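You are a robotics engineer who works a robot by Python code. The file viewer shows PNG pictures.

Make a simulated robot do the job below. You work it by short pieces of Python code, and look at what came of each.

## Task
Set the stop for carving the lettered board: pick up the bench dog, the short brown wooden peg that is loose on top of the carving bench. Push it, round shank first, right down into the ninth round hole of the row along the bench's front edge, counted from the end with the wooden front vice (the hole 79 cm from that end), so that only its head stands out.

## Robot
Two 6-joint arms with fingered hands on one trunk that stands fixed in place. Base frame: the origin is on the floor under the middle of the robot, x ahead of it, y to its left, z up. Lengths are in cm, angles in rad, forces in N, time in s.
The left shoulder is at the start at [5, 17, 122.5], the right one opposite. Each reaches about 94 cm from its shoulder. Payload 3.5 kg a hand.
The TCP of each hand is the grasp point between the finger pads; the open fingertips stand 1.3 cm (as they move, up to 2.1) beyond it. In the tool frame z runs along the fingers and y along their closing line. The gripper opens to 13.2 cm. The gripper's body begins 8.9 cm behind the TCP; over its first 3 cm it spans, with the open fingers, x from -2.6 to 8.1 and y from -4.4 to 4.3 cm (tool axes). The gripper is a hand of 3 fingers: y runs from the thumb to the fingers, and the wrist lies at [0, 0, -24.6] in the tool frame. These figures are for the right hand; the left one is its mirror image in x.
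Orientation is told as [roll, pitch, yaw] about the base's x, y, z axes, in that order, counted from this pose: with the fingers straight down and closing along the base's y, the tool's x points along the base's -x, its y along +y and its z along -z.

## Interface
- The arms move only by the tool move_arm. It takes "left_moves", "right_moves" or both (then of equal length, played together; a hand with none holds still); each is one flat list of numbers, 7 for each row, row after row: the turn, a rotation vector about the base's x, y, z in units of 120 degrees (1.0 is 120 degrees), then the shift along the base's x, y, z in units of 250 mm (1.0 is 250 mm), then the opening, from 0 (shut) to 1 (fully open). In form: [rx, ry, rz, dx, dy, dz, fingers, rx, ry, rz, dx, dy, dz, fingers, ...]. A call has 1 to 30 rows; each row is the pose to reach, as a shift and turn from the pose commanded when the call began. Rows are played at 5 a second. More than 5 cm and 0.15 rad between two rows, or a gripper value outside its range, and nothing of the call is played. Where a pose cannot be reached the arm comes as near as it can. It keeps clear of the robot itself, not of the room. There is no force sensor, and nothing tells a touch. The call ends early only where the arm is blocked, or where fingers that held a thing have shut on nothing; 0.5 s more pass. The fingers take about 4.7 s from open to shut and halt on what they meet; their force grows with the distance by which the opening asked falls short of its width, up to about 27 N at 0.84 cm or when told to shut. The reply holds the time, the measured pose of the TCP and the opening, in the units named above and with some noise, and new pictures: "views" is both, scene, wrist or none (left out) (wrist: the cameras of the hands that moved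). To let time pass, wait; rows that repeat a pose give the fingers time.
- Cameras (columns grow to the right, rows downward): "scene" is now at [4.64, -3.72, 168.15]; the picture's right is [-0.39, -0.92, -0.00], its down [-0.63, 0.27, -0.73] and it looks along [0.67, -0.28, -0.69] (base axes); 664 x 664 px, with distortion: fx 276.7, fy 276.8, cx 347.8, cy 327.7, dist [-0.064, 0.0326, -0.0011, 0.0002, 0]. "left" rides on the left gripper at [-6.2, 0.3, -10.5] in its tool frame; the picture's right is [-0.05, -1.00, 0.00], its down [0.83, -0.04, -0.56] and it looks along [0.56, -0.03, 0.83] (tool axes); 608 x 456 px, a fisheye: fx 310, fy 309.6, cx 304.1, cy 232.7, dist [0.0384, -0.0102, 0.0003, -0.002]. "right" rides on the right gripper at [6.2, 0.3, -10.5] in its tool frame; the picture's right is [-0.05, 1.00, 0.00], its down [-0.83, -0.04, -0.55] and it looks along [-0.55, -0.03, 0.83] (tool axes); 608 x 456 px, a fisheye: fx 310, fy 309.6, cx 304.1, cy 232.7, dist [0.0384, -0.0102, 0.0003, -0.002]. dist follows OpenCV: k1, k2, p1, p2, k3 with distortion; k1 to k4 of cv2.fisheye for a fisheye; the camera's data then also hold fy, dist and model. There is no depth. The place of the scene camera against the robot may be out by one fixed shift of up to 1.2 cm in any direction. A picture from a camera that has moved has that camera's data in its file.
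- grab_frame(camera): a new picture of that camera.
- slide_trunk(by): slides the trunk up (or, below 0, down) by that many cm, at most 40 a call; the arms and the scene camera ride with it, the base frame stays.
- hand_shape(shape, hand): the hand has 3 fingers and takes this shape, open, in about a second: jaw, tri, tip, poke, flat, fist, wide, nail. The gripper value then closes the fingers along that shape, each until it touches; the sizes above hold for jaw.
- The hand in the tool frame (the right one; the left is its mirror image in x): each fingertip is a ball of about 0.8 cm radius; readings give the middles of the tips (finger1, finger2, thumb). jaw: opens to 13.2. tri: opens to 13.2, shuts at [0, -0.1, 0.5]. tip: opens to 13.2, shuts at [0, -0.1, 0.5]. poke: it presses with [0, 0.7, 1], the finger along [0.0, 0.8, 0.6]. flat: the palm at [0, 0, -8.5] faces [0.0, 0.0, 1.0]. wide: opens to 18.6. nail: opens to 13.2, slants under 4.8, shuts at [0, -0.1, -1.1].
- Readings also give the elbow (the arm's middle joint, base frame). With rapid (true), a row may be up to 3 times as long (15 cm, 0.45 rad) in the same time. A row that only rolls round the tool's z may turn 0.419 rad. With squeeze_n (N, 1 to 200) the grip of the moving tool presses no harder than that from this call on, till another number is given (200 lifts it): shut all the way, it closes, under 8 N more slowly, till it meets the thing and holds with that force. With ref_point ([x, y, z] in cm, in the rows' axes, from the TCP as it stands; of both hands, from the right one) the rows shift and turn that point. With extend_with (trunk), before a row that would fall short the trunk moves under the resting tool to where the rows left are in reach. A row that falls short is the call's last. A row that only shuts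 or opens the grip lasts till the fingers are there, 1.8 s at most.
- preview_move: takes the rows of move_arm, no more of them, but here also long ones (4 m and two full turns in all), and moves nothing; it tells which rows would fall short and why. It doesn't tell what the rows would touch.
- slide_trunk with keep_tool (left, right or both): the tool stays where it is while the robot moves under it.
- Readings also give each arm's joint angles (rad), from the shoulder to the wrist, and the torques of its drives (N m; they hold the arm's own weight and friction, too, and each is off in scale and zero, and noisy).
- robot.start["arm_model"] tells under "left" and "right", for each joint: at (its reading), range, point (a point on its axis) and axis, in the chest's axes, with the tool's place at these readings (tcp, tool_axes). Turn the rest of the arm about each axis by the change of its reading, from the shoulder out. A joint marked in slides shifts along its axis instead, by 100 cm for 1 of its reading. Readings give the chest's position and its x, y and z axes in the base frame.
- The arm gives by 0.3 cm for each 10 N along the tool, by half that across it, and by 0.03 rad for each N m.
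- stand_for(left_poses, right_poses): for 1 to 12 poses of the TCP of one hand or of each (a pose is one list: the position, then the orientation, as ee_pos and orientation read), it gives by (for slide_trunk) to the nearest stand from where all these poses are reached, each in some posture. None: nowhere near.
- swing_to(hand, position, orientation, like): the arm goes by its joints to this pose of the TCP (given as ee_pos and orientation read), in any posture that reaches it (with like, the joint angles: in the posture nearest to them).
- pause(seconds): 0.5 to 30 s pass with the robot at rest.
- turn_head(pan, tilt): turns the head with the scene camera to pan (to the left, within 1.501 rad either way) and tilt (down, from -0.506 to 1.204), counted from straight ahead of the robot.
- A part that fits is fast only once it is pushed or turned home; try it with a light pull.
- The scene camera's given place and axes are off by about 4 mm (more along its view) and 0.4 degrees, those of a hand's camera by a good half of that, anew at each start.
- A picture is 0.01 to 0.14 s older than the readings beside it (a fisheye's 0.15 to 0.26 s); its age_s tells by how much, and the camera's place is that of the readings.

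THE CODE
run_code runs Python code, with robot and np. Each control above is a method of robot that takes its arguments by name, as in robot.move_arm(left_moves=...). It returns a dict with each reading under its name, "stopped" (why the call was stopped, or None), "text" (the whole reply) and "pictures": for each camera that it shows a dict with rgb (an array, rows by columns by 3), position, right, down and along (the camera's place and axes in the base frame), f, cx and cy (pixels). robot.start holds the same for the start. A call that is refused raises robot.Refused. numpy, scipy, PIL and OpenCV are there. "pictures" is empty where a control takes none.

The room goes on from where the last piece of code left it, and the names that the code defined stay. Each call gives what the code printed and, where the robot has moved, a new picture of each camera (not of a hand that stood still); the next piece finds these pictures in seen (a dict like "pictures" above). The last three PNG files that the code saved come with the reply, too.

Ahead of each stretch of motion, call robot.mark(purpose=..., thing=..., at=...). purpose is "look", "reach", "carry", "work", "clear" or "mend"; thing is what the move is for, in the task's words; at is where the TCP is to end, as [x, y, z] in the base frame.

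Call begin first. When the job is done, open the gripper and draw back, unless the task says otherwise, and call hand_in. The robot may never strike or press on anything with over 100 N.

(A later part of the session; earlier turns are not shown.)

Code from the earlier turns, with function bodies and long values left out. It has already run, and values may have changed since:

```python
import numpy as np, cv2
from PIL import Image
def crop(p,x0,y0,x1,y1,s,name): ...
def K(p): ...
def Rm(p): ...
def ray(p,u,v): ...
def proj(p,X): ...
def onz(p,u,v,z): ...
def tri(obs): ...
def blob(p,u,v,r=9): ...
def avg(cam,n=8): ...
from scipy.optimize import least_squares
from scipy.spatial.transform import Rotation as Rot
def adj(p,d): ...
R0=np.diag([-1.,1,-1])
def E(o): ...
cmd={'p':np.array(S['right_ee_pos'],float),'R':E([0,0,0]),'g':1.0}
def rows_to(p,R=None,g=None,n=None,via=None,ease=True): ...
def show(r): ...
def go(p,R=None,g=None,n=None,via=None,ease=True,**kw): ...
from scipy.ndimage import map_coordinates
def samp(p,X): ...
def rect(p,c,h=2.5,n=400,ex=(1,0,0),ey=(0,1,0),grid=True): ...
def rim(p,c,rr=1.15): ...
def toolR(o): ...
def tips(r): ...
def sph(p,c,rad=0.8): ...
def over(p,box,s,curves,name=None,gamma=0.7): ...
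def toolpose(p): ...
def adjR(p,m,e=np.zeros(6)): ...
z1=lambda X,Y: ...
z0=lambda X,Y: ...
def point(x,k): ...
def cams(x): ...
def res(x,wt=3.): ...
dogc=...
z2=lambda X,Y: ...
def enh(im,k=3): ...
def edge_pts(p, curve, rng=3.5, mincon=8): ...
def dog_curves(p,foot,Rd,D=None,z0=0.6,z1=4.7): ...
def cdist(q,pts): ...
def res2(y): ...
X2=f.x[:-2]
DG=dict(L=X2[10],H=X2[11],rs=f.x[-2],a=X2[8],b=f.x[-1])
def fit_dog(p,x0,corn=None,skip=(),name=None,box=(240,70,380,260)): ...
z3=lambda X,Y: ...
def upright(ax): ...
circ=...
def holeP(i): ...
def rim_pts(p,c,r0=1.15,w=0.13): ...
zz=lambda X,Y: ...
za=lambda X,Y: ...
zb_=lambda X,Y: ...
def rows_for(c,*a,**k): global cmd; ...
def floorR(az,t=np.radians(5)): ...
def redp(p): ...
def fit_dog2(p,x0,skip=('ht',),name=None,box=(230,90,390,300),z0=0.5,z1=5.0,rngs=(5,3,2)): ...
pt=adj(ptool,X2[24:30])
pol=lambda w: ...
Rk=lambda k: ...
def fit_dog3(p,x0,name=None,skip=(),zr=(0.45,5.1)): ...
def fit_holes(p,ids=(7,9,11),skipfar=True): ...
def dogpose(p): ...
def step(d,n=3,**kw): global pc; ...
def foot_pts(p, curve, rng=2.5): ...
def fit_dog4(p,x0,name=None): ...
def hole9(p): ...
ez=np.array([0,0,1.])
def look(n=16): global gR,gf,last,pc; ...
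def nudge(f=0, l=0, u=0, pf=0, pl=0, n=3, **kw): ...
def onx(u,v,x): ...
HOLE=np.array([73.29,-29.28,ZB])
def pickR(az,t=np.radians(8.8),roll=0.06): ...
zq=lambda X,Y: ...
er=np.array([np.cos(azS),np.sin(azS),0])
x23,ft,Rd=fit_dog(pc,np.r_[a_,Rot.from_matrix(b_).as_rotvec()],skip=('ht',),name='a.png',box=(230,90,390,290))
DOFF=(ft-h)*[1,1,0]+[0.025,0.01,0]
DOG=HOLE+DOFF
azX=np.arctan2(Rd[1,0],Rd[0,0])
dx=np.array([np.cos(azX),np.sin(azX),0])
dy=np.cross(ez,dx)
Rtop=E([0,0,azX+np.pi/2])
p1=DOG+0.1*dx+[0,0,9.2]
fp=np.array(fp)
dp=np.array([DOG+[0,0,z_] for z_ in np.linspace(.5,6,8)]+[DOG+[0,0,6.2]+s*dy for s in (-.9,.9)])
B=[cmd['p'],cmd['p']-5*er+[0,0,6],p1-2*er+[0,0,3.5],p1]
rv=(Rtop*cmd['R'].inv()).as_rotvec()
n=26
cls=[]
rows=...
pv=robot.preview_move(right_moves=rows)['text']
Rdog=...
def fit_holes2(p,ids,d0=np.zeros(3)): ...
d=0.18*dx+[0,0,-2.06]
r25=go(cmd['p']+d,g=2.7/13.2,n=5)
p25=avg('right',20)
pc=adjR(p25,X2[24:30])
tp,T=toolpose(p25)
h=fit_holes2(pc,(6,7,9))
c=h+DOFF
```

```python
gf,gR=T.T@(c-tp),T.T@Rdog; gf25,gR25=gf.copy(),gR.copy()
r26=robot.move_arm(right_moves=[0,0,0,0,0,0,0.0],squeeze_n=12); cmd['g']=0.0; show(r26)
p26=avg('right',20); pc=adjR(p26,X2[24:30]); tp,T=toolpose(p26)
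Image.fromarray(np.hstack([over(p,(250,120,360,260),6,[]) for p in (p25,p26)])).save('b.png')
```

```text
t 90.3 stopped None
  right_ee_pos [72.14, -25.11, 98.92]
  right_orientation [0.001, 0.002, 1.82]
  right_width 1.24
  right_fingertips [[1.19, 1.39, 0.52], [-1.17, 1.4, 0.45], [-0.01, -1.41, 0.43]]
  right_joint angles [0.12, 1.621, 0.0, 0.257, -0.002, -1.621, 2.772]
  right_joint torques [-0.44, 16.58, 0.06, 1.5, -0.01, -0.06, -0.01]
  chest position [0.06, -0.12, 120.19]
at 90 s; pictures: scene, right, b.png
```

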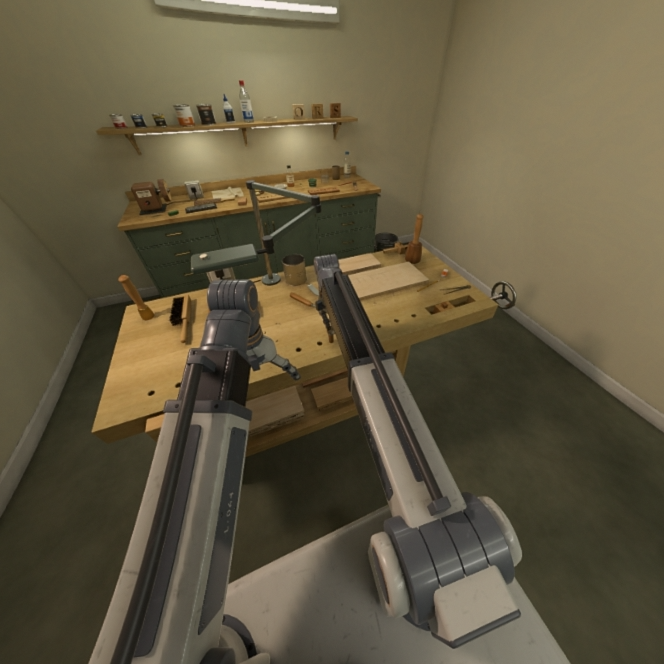

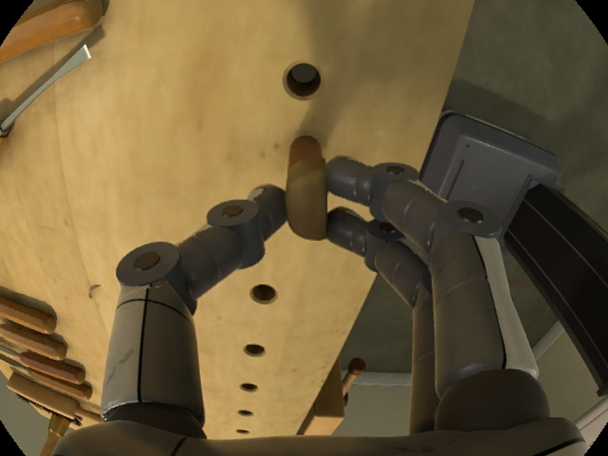

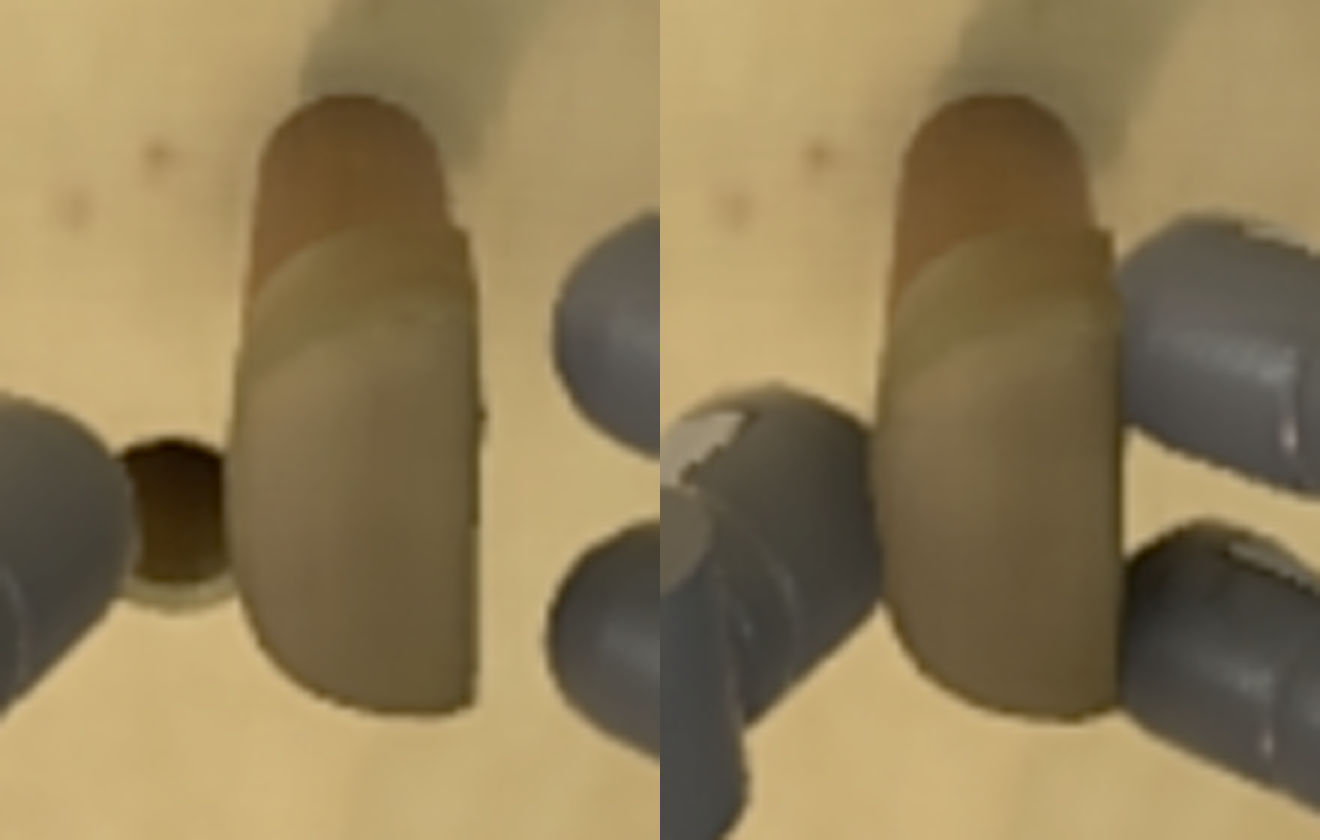

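```python
def foot_fit(p,g,zoff=0.1,span=1.45):
    q=dict(pt); q['rgb']=p['rgb']; g=np.array(g,float); t=np.linspace(-span,span,31); r_=0.89
    arc=lambda x,t:np.c_[x[0]+x[2]*np.cos(t),x[1]+x[2]*np.sin(t),0*t+g[2]-zoff]
    x=np.r_[g[:2],r_]
    for rng in (3,1.5):
        e=edge_pts(q,arc(x,t),rng,6)
        x=least_squares(lambda x:np.r_[cdist(proj(q,arc(x,np.linspace(-1.8,1.8,60))),e),(x[2]-r_)*15],x,loss='cauchy',f_scale=.4).x
    return np.r_[x[:2],g[2]],x[2]
print(foot_fit(p25,gf25)); gf,rr_=foot_fit(p26,gf25+[0,-.1,0]); print(gf,rr_); gf26=gf.copy()
h=fit_holes2(pc,(6,7,9)); ft=tp+T@gf; print('foot-hole',ft-h)
er=-dx; el=np.cross(ez,er)      # 'forward' = toward the robot, the side of the low edge
TH=np.radians(5); rv=TH*el
f1=h-0.14*er+[0,0,0.4]; B=[ft,ft+[0,0,1.3],f1+[0,0,.9],f1]; n=10; rows=[]
for i in range(1,n+1):
    t=i/n; s=t*t*(3-2*t); q=(1-s)**3*B[0]+3*s*(1-s)**2*B[1]+3*s*s*(1-s)*B[2]+s**3*B[3]
    w=np.clip((s-.08)/.92,0,1); d=q+Rot.from_rotvec(rv*w).apply(tp-ft)-tp
    rows+=(rv*w/np.radians(120)).tolist()+(d/25).tolist()+[0.0]
def look2(n=16):
    global pc,tp,T,h,plast
    p=avg('right',n); plast=p; pc=adjR(p,X2[24:30]); tp,T=toolpose(p); h=fit_holes2(pc,(7,8,10)); ft=tp+T@gf; o=h-ft; ax=T@gR[:,2]
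    print('hole-foot fwd,left,depth',np.array([o@er,o@el,o[2]]),'lean',np.array([ax@er,ax@el]))
    t=np.linspace(-1.6,1.6,30); arc=tp+(gf+np.c_[.89*np.cos(t),.89*np.sin(t),0*t-.1])@T.T
    Image.fromarray(np.hstack([np.vstack([over(pc,(277,118,337,168),10,c_,gamma=.55) for c_ in ([],[arc,circ(h,1.14)])]),over(pc,(255,115,355,257),7,[])[:1000] if False else np.pad(over(pc,(255,115,355,257),7,[]),((0,6),(0,0),(0,0)))])).save('a.png')
    return o
robot.mark(purpose='carry',thing='bench dog',at=(cmd['p']+d).round(1).tolist())
r27=robot.move_arm(right_moves=rows); cmd.update(p=cmd['p']+d,R=Rot.from_rotvec(rv)*cmd['R']); show(r27)
o=look2(); p27=plast
```

```text
(array([0.069, 0.106, 6.931]), np.float64(0.9039281325547714))
[ 0.086 -0.055  6.931] 0.9029092562797377
foot-hole [-0.916  3.941  0.02 ]
t 92.7 stopped None
  right_ee_pos [72.75, -29.25, 99.43]
  right_orientation [-0.09, -0.003, 1.82]
  right_width 1.2
  right_fingertips [[1.19, 1.39, 0.52], [-1.17, 1.4, 0.45], [-0.01, -1.41, 0.43]]
  right_joint angles [0.194, 1.627, 0.0, 0.25, 0.038, -1.545, 2.698]
  right_joint torques [-0.44, 16.38, -0.02, 1.88, -0.01, 0.08, -0.03]
  chest position [0.06, -0.13, 120.19]
hole-foot fwd,left,depth [ 0.183 -0.063 -0.516] lean [0.087 0.004]
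at 93 s; pictures: scene, right, a.png
```

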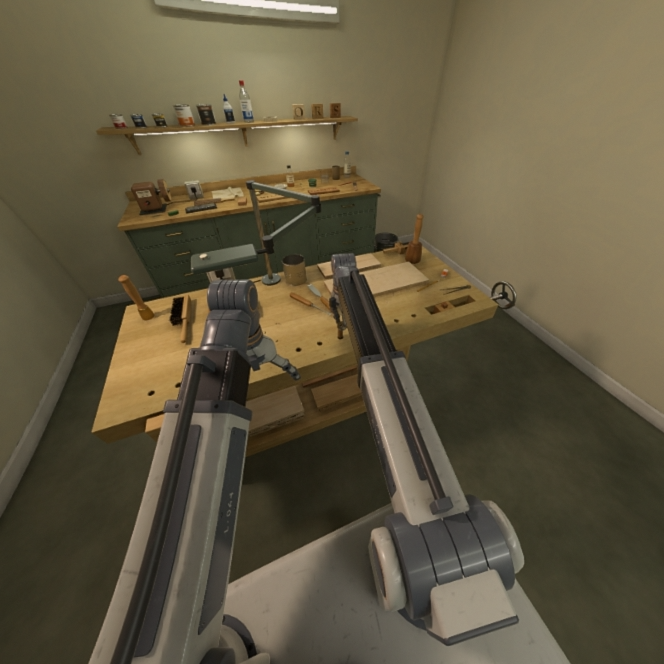

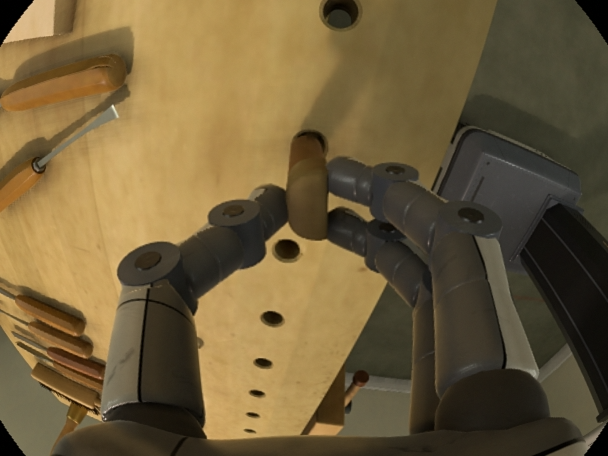

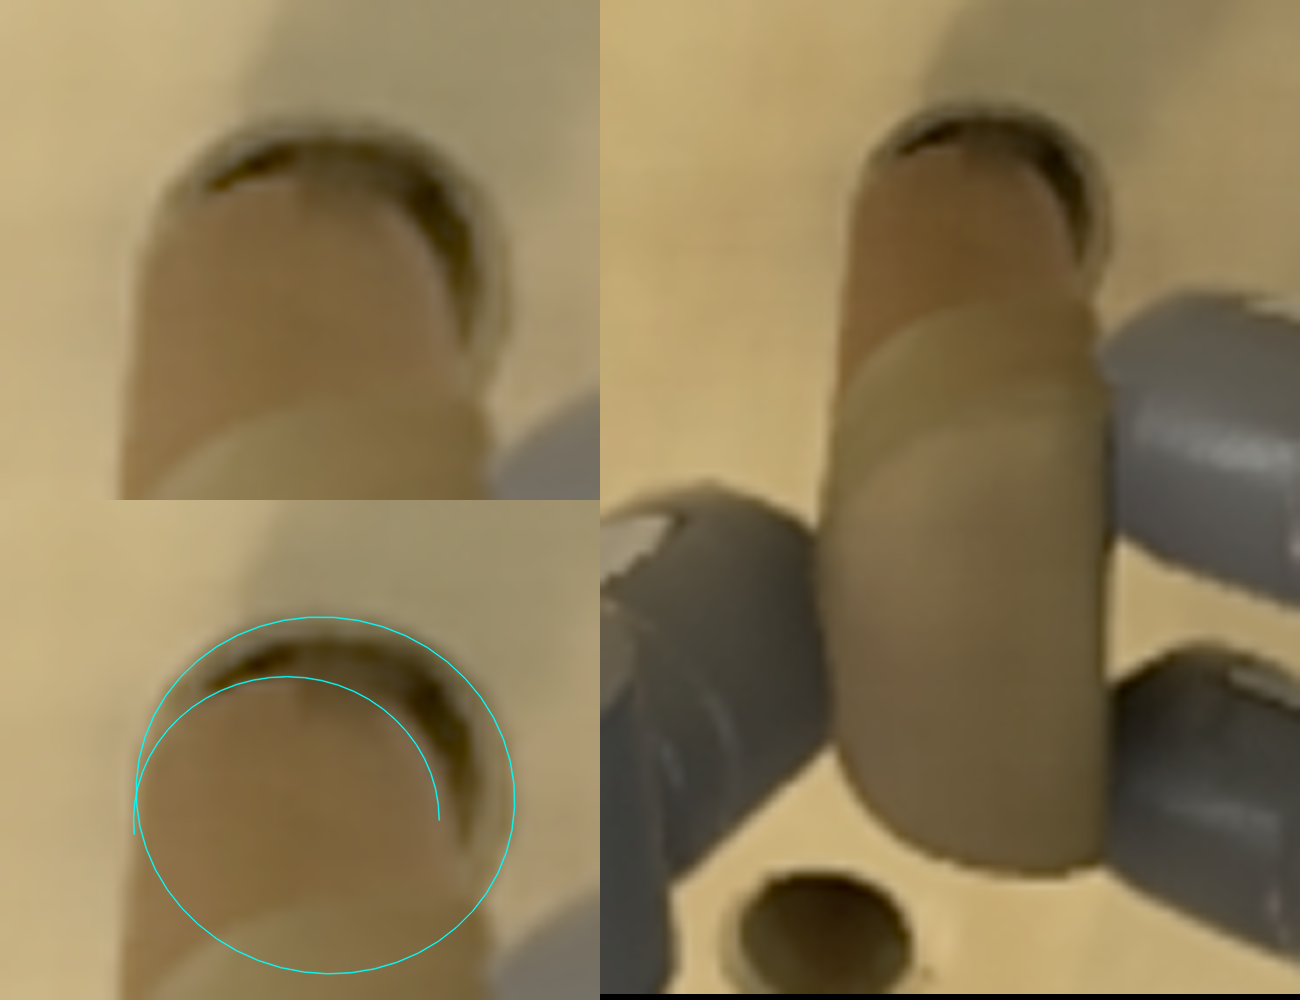

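```python
robot.mark(purpose='work',thing='bench dog into the ninth hole',at=[73.3,-29.3,93.4])
r28=nudge(f=0.07,l=-0.055,u=-0.53,n=4); o=look2(); p28=plast
```

```text
t 93.9 stopped None
  right_ee_pos [72.63, -29.25, 98.78]
  right_orientation [-0.09, -0.001, 1.82]
  right_width 1.2
  right_fingertips [[1.19, 1.39, 0.52], [-1.17, 1.4, 0.45], [-0.01, -1.41, 0.43]]
  right_joint angles [0.192, 1.618, 0.0, 0.248, 0.038, -1.538, 2.7]
  right_joint torques [-0.43, 16.35, 0.06, 1.69, 0.02, 0.07, 0.01]
  chest position [0.06, -0.13, 120.19]
hole-foot fwd,left,depth [ 0.136 -0.018  0.042] lean [0.089 0.003]
at 94 s; pictures: scene, right, a.png
```

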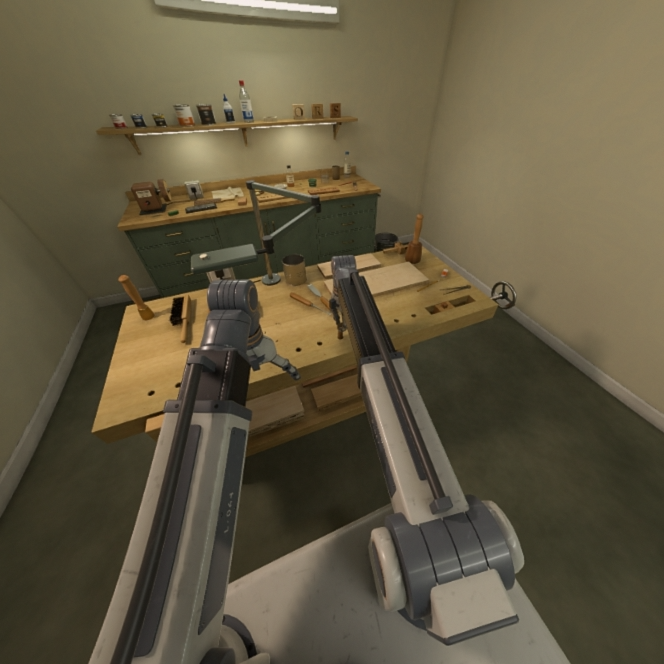

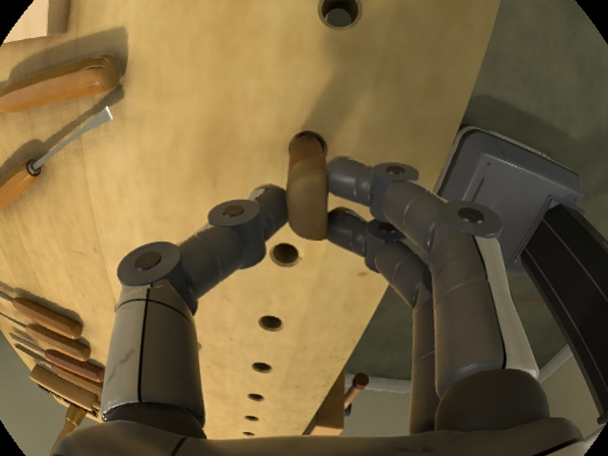

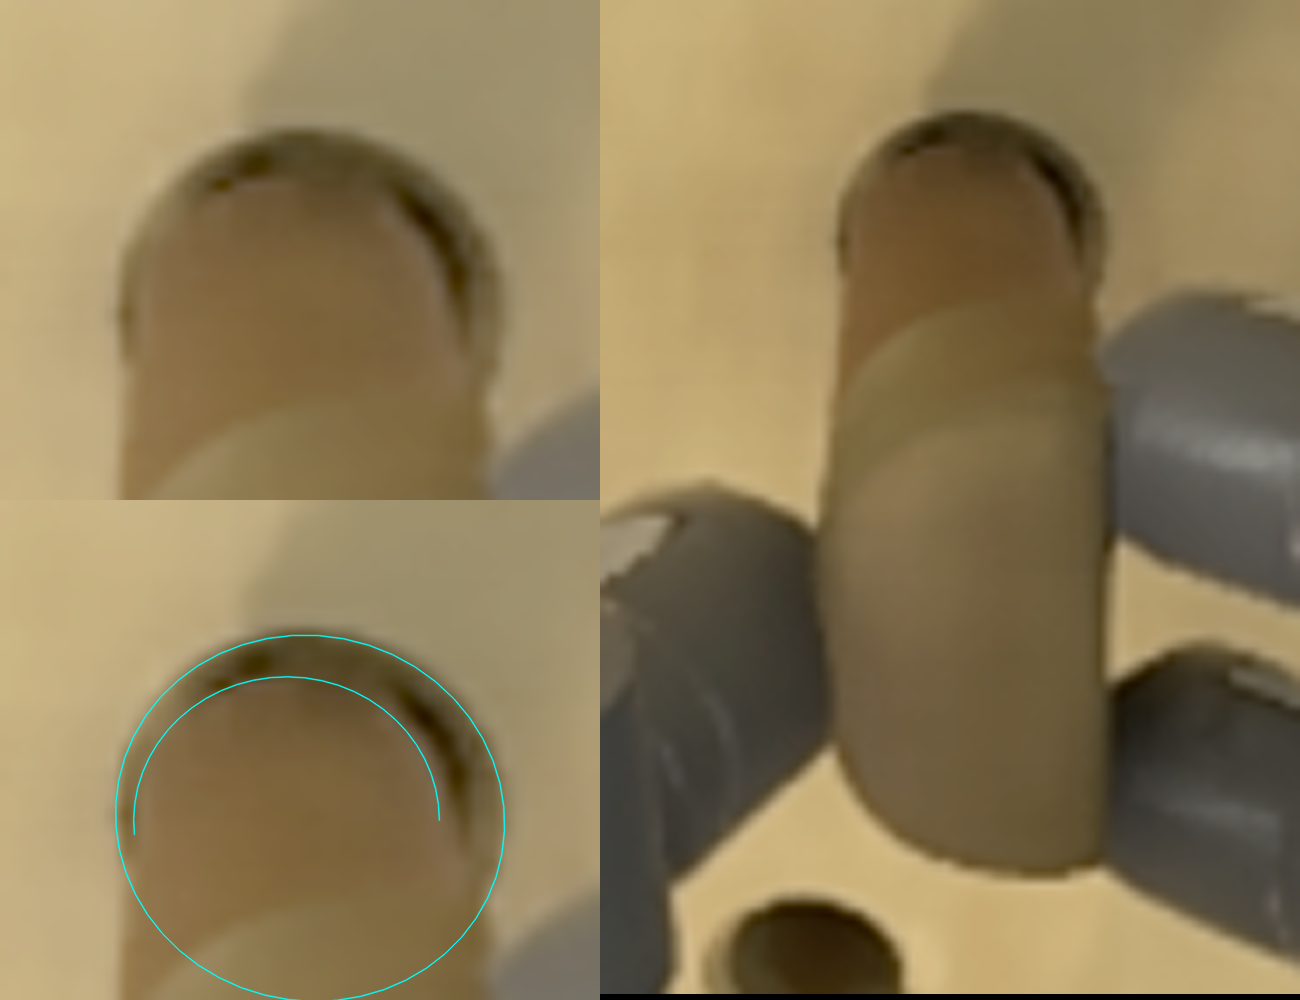

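```python
def seq(steps,**kw):
    # steps: (forward, left, up, lean change) of the dog's foot, from the pose now commanded
    v=-(cmd['R'].as_matrix()@R0@gf); rows=[]
    for f_,l_,u_,pf in steps:
        Rc=Rot.from_rotvec(pf*el); d=f_*er+l_*el+u_*ez+Rc.apply(v)-v
        rows+=(pf*el/np.radians(120)).tolist()+(d/25).tolist()+[0.0]
    pv=robot.preview_move(right_moves=rows)['text']
    if 'every row is in reach' not in pv: print(pv); return None
    r=robot.move_arm(right_moves=rows,**kw); cmd.update(p=cmd['p']+d,R=Rc*cmd['R']); show(r); return r
r29=seq([(.08,0,-.02,0),(.15,0,-.06,0),(.16,0,-.15,0),(.16,0,-.27,0)]); o=look2(); p29=plast
```

```text
t 95.0 stopped None
  right_ee_pos [72.46, -29.25, 98.78]
  right_orientation [-0.091, 0.001, 1.818]
  right_width 1.2
  right_fingertips [[1.19, 1.39, 0.52], [-1.17, 1.4, 0.45], [-0.01, -1.41, 0.43]]
  right_joint angles [0.194, 1.616, 0.0, 0.246, 0.038, -1.534, 2.698]
  right_joint torques [-0.32, 13.59, 0.21, 0.98, -0.03, 0.11, 0.0]
  chest position [0.03, -0.11, 120.2]
hole-foot fwd,left,depth [-0.047  0.018  0.182] lean [0.09  0.002]
at 95 s; pictures: scene, a.png
```

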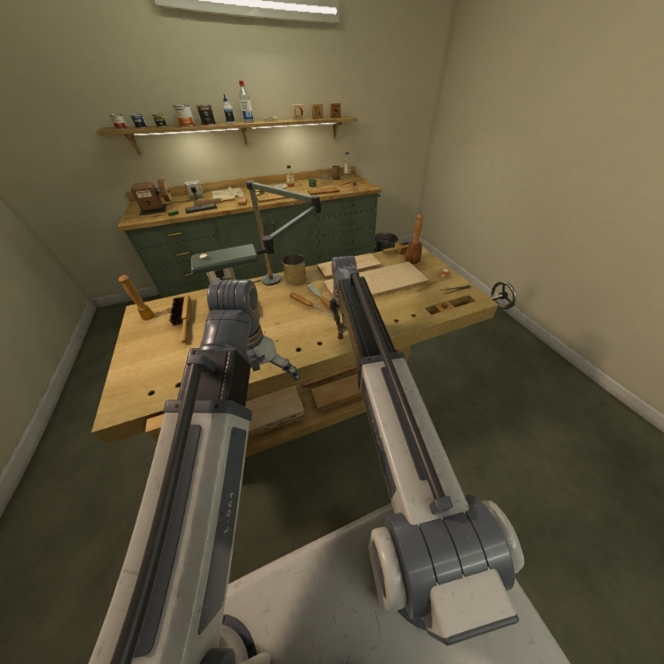

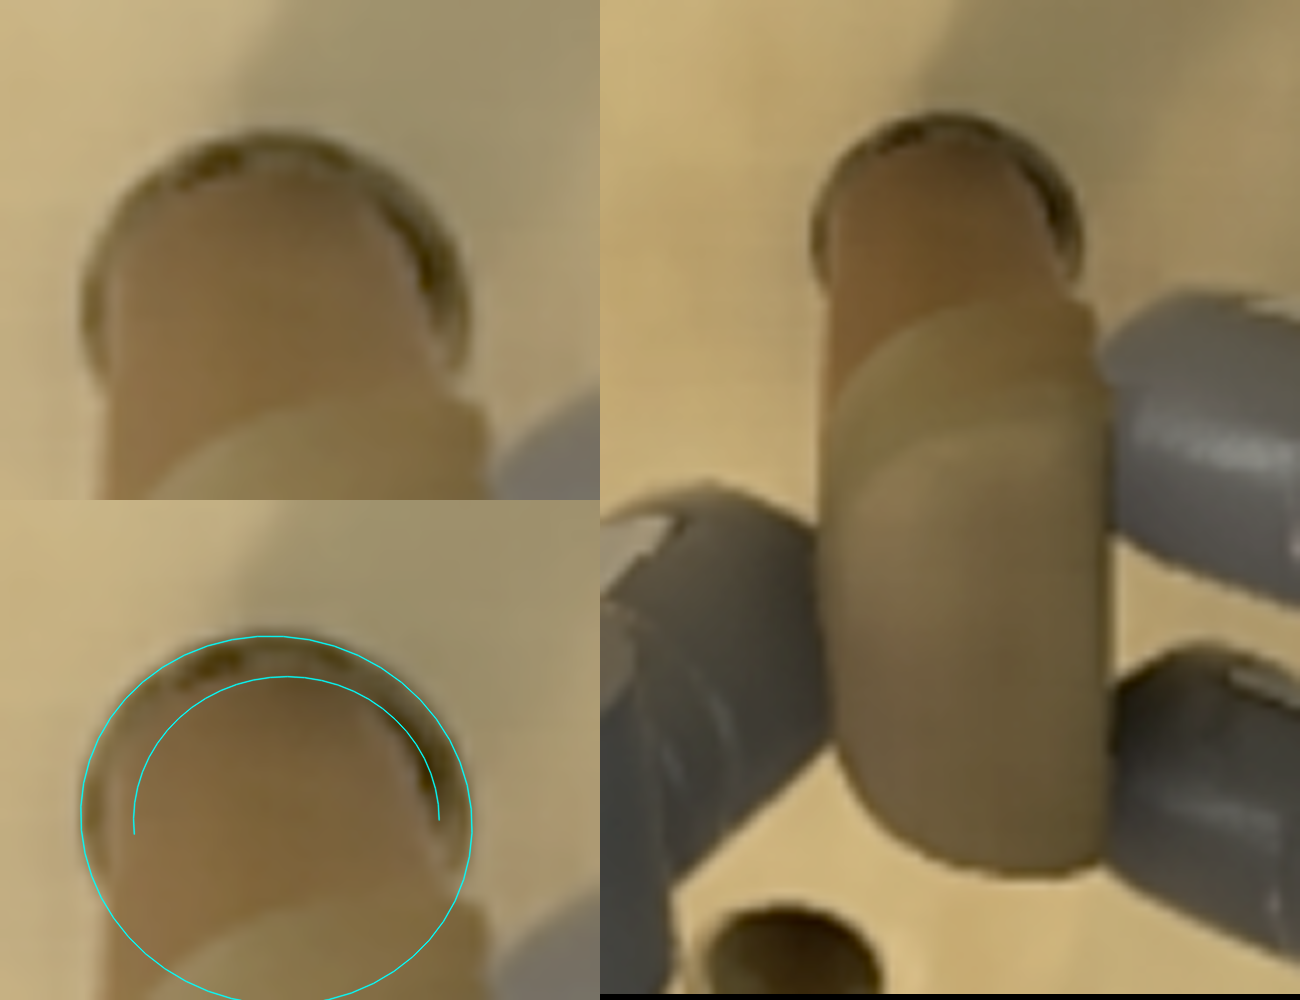

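```python
r30=seq([(0,0,.12,0),(0,0,.24,0),(0,0,.29,0)]); o=look2(); p30=plast
```

```text
t 95.8 stopped None
  right_ee_pos [72.62, -29.31, 98.86]
  right_orientation [-0.089, 0.001, 1.82]
  right_width 1.2
  right_fingertips [[1.19, 1.39, 0.52], [-1.17, 1.4, 0.45], [-0.01, -1.41, 0.43]]
  right_joint angles [0.195, 1.618, 0.0, 0.246, 0.038, -1.538, 2.697]
  right_joint torques [-0.21, 16.73, 0.06, 1.15, 0.03, -0.06, -0.02]
  chest position [0.06, -0.13, 120.18]
hole-foot fwd,left,depth [-0.118  0.131  0.179] lean [0.09  0.002]
at 96 s; pictures: scene, a.png
```

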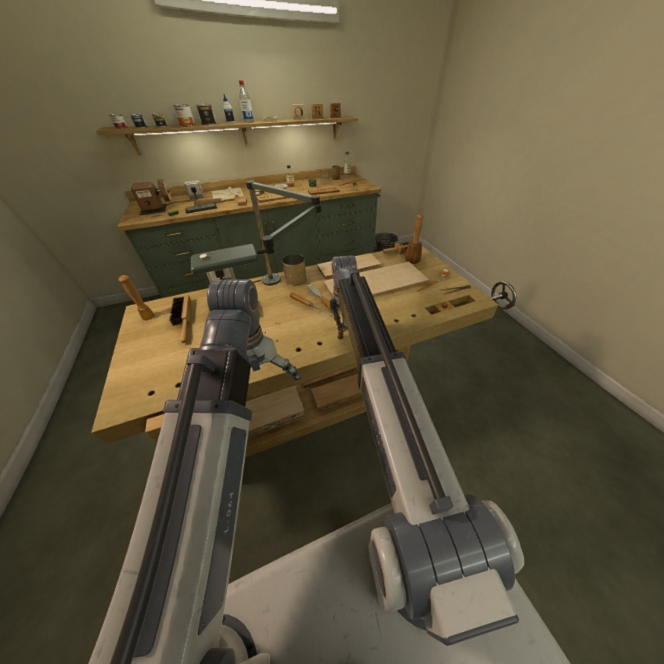

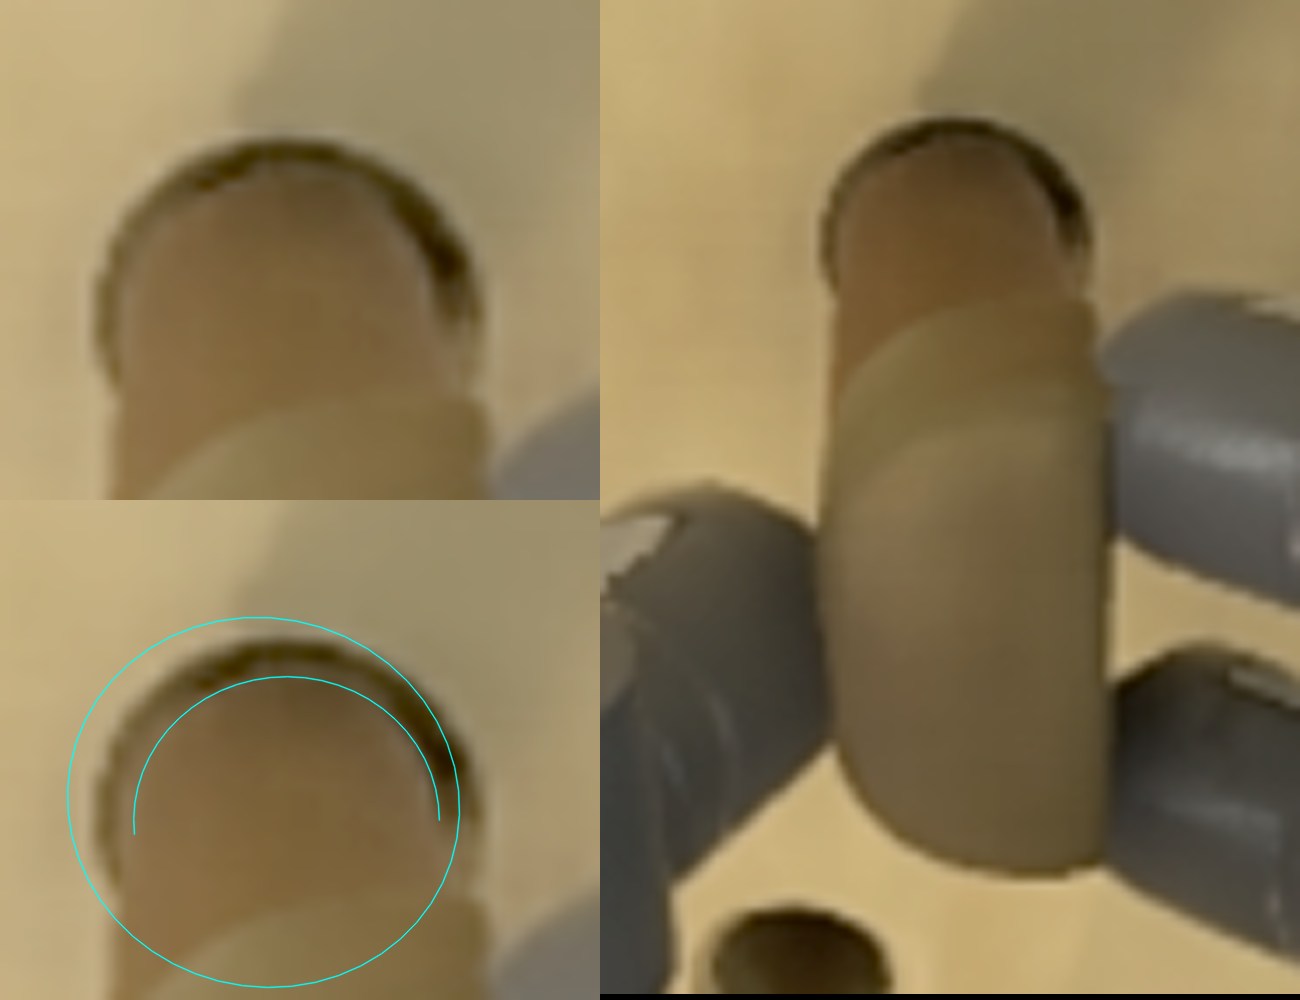

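```python
from scipy.ndimage import gaussian_filter
def hp_(p):
    g=np.log(p['rgb'][...,:2].astype(float).mean(2)+8); return gaussian_filter(g,.7)-gaussian_filter(g,5)
def handmask(p):
    im=p['rgb'].astype(float); m=((im[...,0]-im[...,2])/(im.sum(2)+1)<0.10).astype(np.uint8)
    m=cv2.morphologyEx(m,cv2.MORPH_OPEN,np.ones((21,21),np.uint8)); m[120:250,275:340]=1
    return cv2.dilate(m,np.ones((25,25),np.uint8))>0
REF=adjR(p25,X2[24:30]); hR=fit_holes2(REF,(6,7,9))
q=rim_pts(REF,hR,1.14,.09); f=least_squares(lambda x:cdist(proj(REF,circ(hR+[x[0],x[1],0],x[2])),q),[0,0,1.14],loss='cauchy',f_scale=.3); print(f.x); hR=hR+[*f.x[:2],0]
gx,gy=np.meshgrid(np.arange(-7.5,7.5,.1),np.arange(-9,26,.1)); G=hR+np.c_[gx.ravel(),gy.ravel(),0*gx.ravel()]
def at(img,q,o=1): return map_coordinates(img,[q[:,1],q[:,0]],order=o,mode='nearest')
def valid(p,q): return (q[:,0]>8)&(q[:,0]<600)&(q[:,1]>8)&(q[:,1]<415)&(at(handmask(p).astype(float),q,0)<.5)
qr=proj(REF,G); vr=valid(REF,qr); IR=at(hp_(REF),qr)
def register(p,start):
    c=adjR(p,X2[24:30]); c['position']=np.array(start,float); q=proj(c,G); ok=vr&valid(c,q); I=hp_(p); x=np.zeros(6)
    for sg in (2,0):
        J=gaussian_filter(I,sg) if sg else I; Ir=at(gaussian_filter(hp_(REF),sg),qr)[ok] if sg else IR[ok]
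        x=least_squares(lambda x:np.r_[at(J,proj(adj(c,x),G[ok]))-Ir,x[3:]*30],x,loss='soft_l1',f_scale=.02,x_scale=[1,1,1,.05,.05,.05],diff_step=None).x
    return adj(c,x)
ims=[]
for p,zf in ((p27,.6),(p28,.05),(p29,-.05),(p30,0)):
    c=adjR(p,X2[24:30]); c=register(p,c['position']+hR-fit_holes2(c,(7,8,10)))
    T_=Rm(c).T@Rm(pt); tp_=c['position']-T_@pt['position']; o=hR-(tp_+T_@gf); print(np.array([o@er,o@el,o[2]]))
    im=(255*(rect(c,hR+[0,0,zf],1.5,500,el,-er,grid=False)/255.)**.55).astype(np.uint8).copy()
    for r_ in (.9,1.14):
        for t in np.arange(0,6.28,.2618): cv2.circle(im,(int(round(249.5+r_/1.5*249.5*np.cos(t))),int(round(249.5+r_/1.5*249.5*np.sin(t)))),1,(0,255,255),-1)
    ims.append(im)
Image.fromarray(np.vstack([np.hstack(ims[:2]),np.hstack(ims[2:])])).save('a.png')
```

```text
[ 0.006 -0.001  1.144]
[0.278 0.808 0.487]
[0.196 0.322 0.37 ]
[-0.096  0.07   0.153]
[0.036 0.107 0.23 ]
at 96 s; pictures: a.png
```

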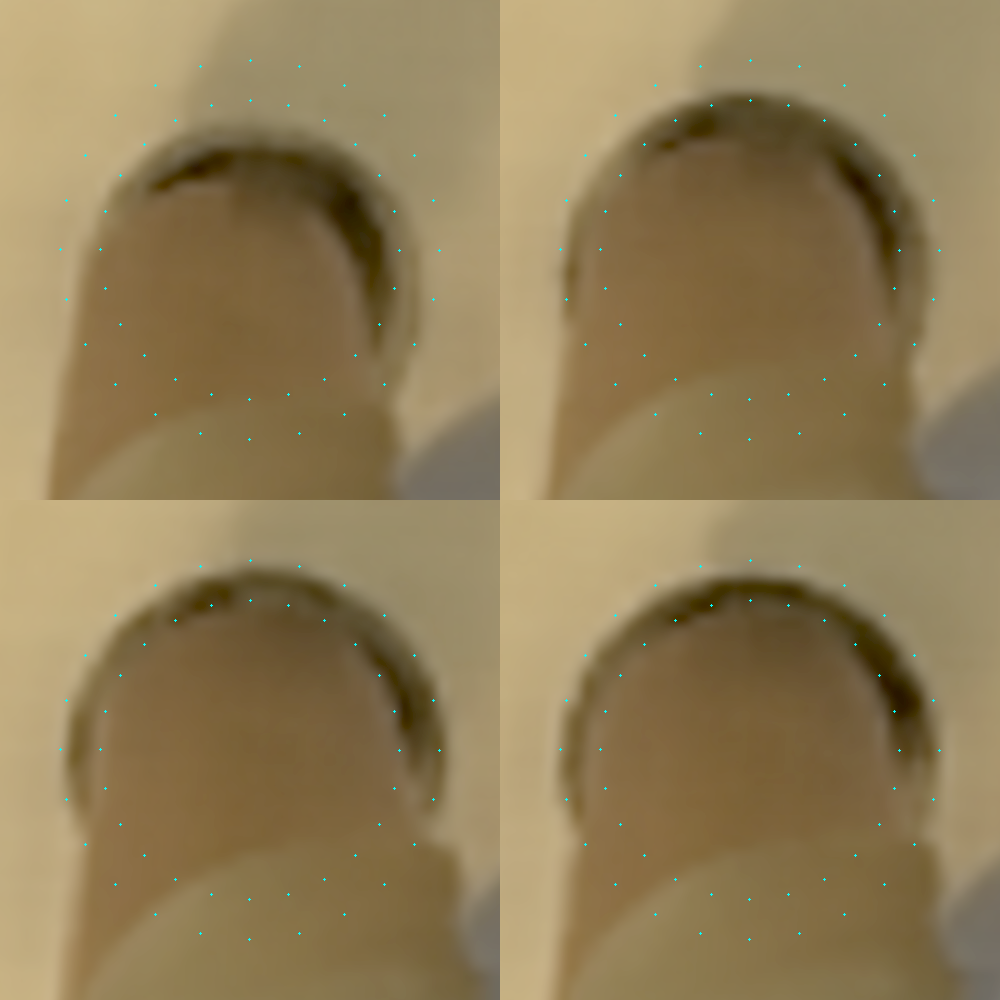

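```python
def rim_arc(p,c,t0,t1,w):
    th=np.linspace(t0,t1,50); rs=np.arange(1.14-w-.05,1.14+w+.051,0.005)
    X=c+np.outer(np.cos(th),rs)[...,None]*el+np.outer(np.sin(th),rs)[...,None]*er
    g=samp(p,X)[...,:2].mean(-1); dg=g[:,20:]-g[:,:-20]; k=dg.argmax(1)
    q=proj(p,X[np.arange(50),k+10]); ok=(k>0)&(k<dg.shape[1]-1)&(dg.max(1)>6)&(q[:,1]>3)
    return q[ok]
def holes3(p,uv,z):
    hh=onz(p,*uv,z)
    for w in (.12,.08,.07):
        P={i:rim_arc(p,holeP(i)+hh-HOLE,*rg,w) for i,rg in {9:(-1.6,1.6),8:(-3.1,3.1),7:(-3.1,3.1),10:(-3.1,3.1),6:(-3.1,3.1)}.items()}
        f=least_squares(lambda x:np.concatenate([cdist(proj(p,circ(holeP(i)+x-HOLE,1.144)),q)*(1.5 if i==9 else 1) for i,q in P.items() if len(q)]),hh,loss='cauchy',f_scale=.5); hh=f.x
    return hh
def view(c,hh,zf=0):
    im=np.clip((255*(rect(c,hh+[0,0,zf],1.5,500,el,-er,grid=False)/255.)**.55-60)*1.7,0,255).astype(np.uint8).copy()
    for r_ in (.9,1.144):
        for t in np.arange(0,6.28,.2618): cv2.circle(im,(int(round(249.5+r_/1.5*249.5*np.cos(t))),int(round(249.5+r_/1.5*249.5*np.sin(t)))),1,(0,255,255),-1)
    return im
ims=[]
for p,uv,dz in ((p27,(325,297),-.5),(p28,(310,315),.04),(p29,(276,317),.15),(p30,(290,322),.08)):
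    c=adjR(p,X2[24:30]); tp_,T_=toolpose(p); ft=tp_+T_@gf
    hh=holes3(c,(277+uv[0]/10-.45,118+uv[1]/10-.45),ft[2]+dz); o=hh-ft; print(np.array([o@er,o@el,o[2]]))
    ims.append(view(c,hh))
Image.fromarray(np.vstack([np.hstack(ims[:2]),np.hstack(ims[2:])])).save('a.png')
Image.fromarray(view(REF,hR)).save('b.png')
```

```text
[ 0.188 -0.048 -0.506]
[0.144 0.004 0.05 ]
[-0.045  0.034  0.19 ]
[ 0.024 -0.011  0.16 ]
at 96 s; pictures: a.png, b.png
```

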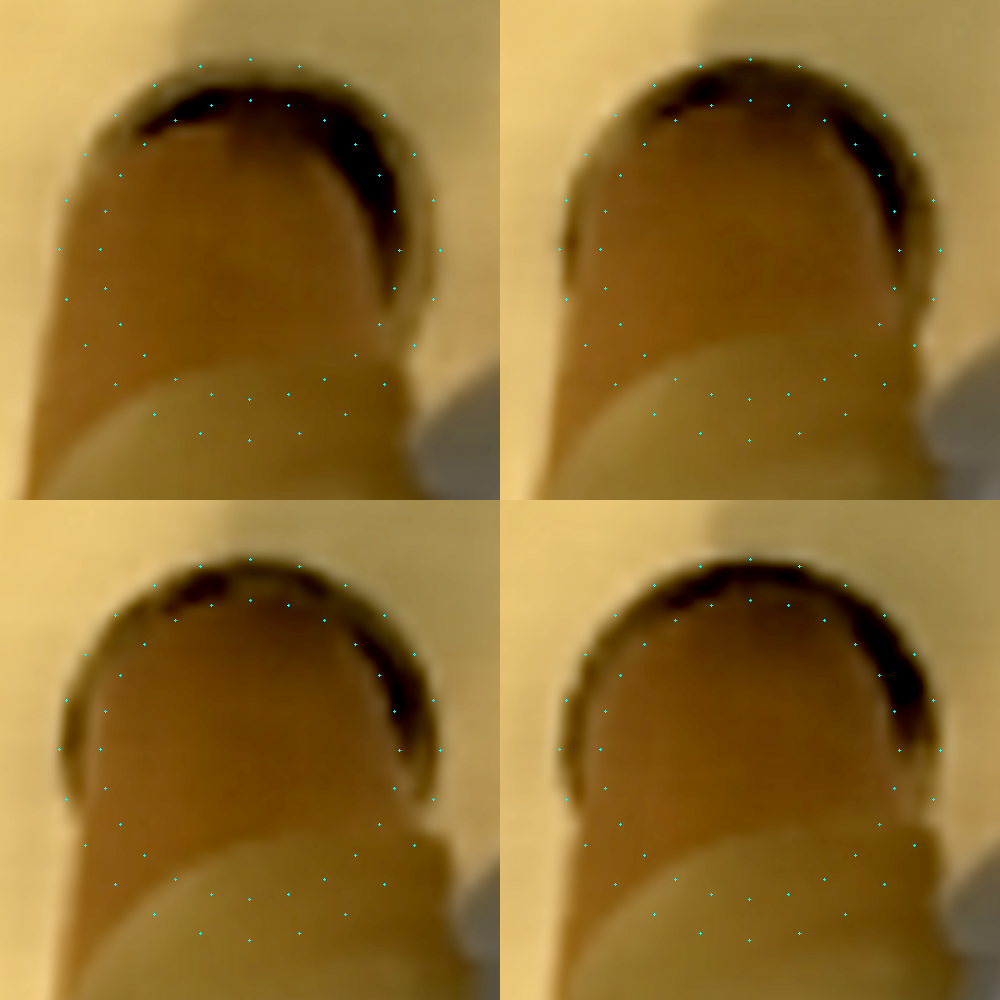

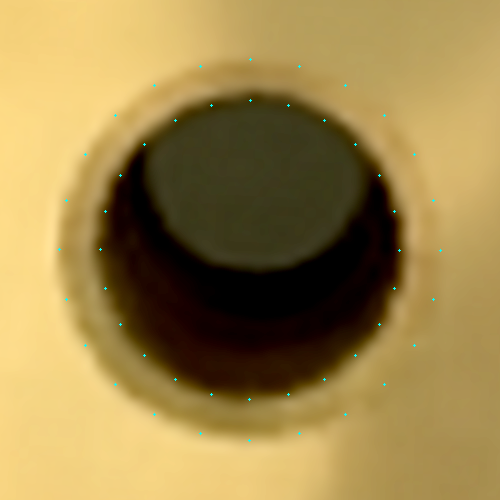

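```python
def look3(uv=None,dz=None,n=16):
    global pc,tp,T,h,plast,olast
    p=avg('right',n); plast=p; pc=adjR(p,X2[24:30]); tp,T=toolpose(p); ft=tp+T@gf; ax=T@gR[:,2]
    best=None
    z=ft[2]+(olast[2] if dz is None else dz)
    # coarse search of the hole row's place, then the rim fit
    t=np.linspace(0,6.28,24,endpoint=False); U=np.c_[np.cos(t),np.sin(t),0*t]; g=gaussian_filter(p['rgb'][...,:2].astype(float).mean(2),.6)
    base=np.concatenate([holeP(i)-HOLE+0*U for i in (6,7,8)]+[np.zeros((11,3))]*2); t9=np.linspace(-1.4,1.4,11)
    UU=np.concatenate([U]*3+[np.outer(np.cos(t9),el)+np.outer(np.sin(t9),er)]*2)
    for dz_ in np.arange(-.4,.41,.08):
        for a_ in np.arange(-.4,.41,.05):
            for b_ in np.arange(-.4,.41,.05):
                c=np.array([ft[0]+a_,ft[1]+b_,z+dz_]); s=np.clip(at(g,proj(pc,c+base+1.22*UU))-at(g,proj(pc,c+base+1.07*UU)),-15,15).mean()
                if best is None or s>best[0]: best=(s,c)
    h=holes3(pc,proj(pc,best[1])[0],best[1][2]); o=h-ft; olast=o
    print('hole-foot fwd,left,depth',np.array([o@er,o@el,o[2]]),'hand lean',np.array([ax@er,ax@el]))
    Image.fromarray(np.hstack([np.vstack([ims[-1],view(pc,h)]),np.pad(over(pc,(255,115,355,257),7,[]),((0,6),(0,0),(0,0)))])).save('a.png'); ims.append(view(pc,h))
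    return o
olast=o
r31=seq([(.08,0,0,0),(.12,0,0,-.015),(.12,0,0,-.04),(.12,0,0,-.06),(.12,0,0,-.07)]); o=look3(); p31=plast
```

```text
t 97.3 stopped None
  right_ee_pos [72.83, -29.16, 98.84]
  right_orientation [-0.018, 0.002, 1.82]
  right_width 1.2
  right_fingertips [[1.19, 1.39, 0.52], [-1.17, 1.4, 0.45], [-0.01, -1.41, 0.43]]
  right_joint angles [0.18, 1.62, 0.0, 0.265, 0.005, -1.6, 2.712]
  right_joint torques [-0.71, 16.55, 0.37, 0.67, -0.03, -0.06, 0.02]
  chest position [0.07, -0.12, 120.19]
hole-foot fwd,left,depth [-0.171 -0.031  0.054] hand lean [ 0.018 -0.001]
at 97 s; pictures: scene, right, a.png
```

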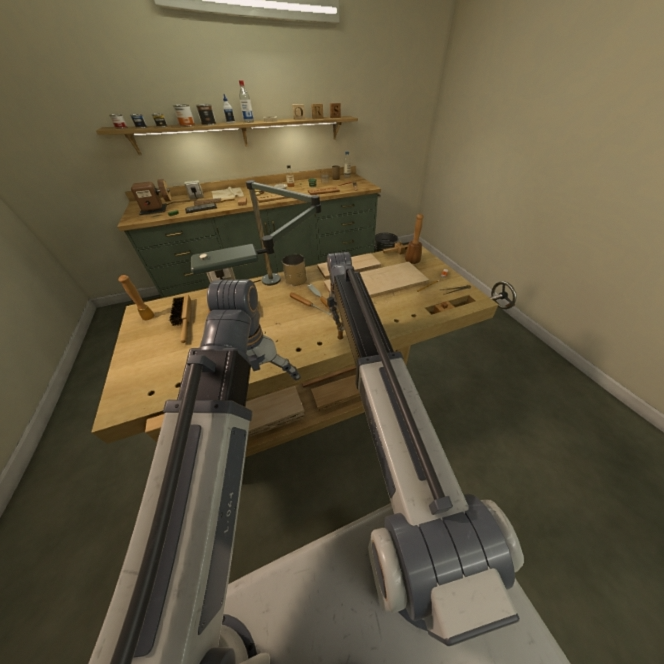

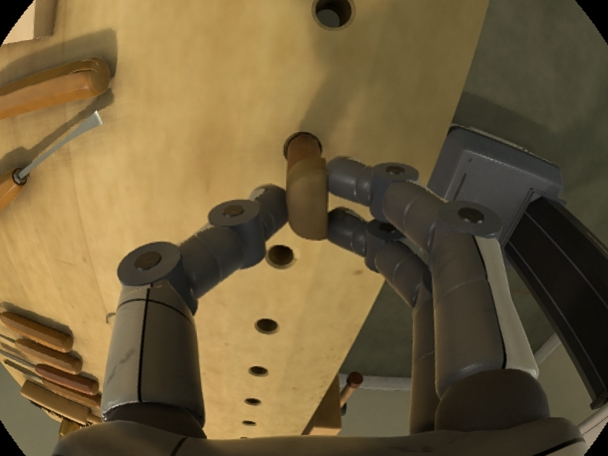

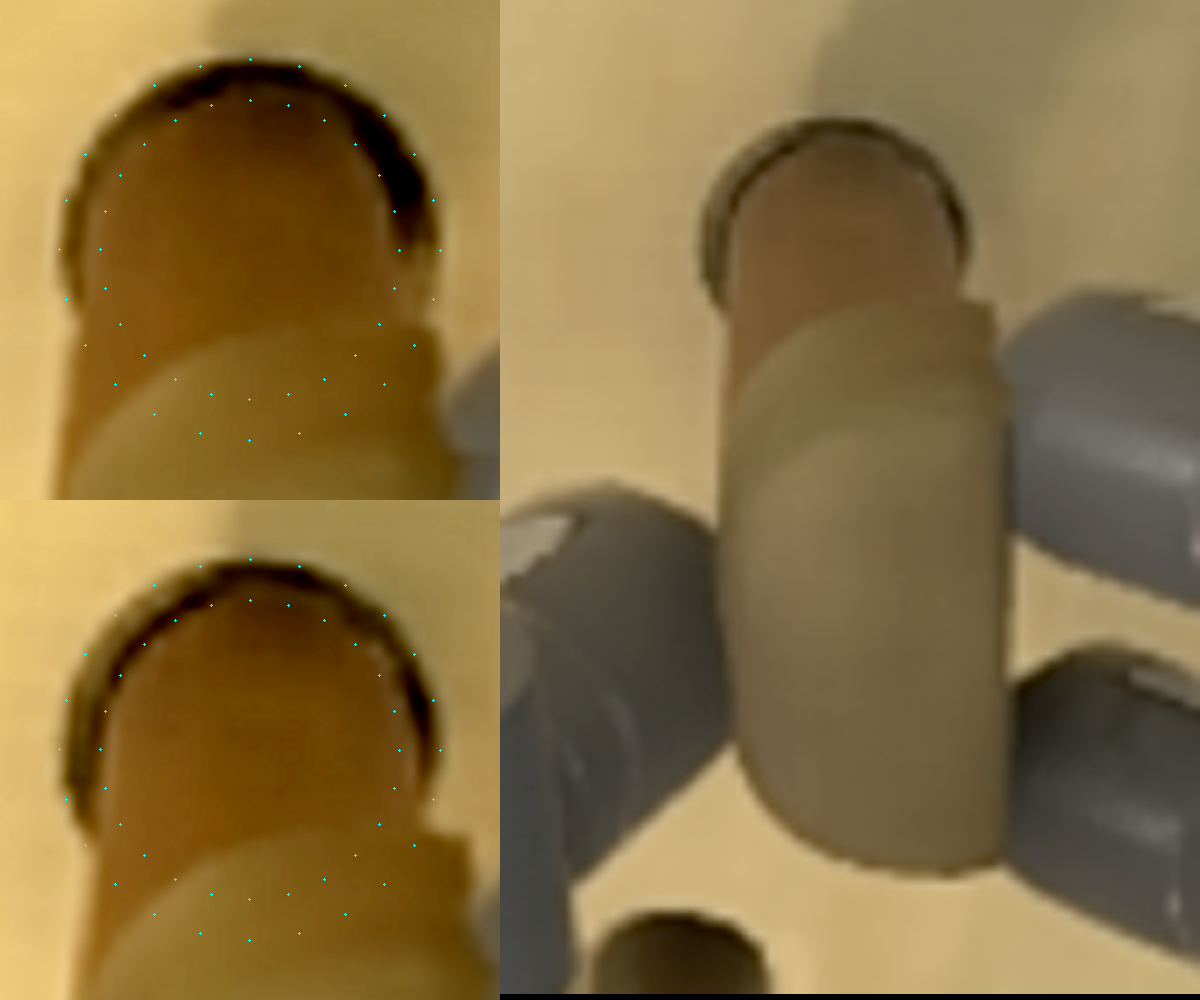

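```python
r32=seq([(-.03,0,-.08,0),(-.06,0,-.18,-.003),(-.08,0,-.29,-.006),(-.09,0,-.40,-.008)]); o=look3(dz=.3); p32=plast
```

```text
t 98.4 stopped None
  right_ee_pos [73.04, -29.12, 98.81]
  right_orientation [-0.009, 0.003, 1.822]
  right_width 1.24
  right_fingertips [[1.19, 1.39, 0.52], [-1.17, 1.4, 0.45], [-0.01, -1.41, 0.43]]
  right_joint angles [0.176, 1.616, 0.0, 0.269, 0.0, -1.607, 2.716]
  right_joint torques [-0.17, 11.59, 0.15, 0.38, -0.21, -0.27, 0.01]
  chest position [0.01, -0.09, 120.2]
hole-foot fwd,left,depth [-0.106  0.015  0.14 ] hand lean [ 0.007 -0.002]
at 98 s; pictures: scene, a.png
```

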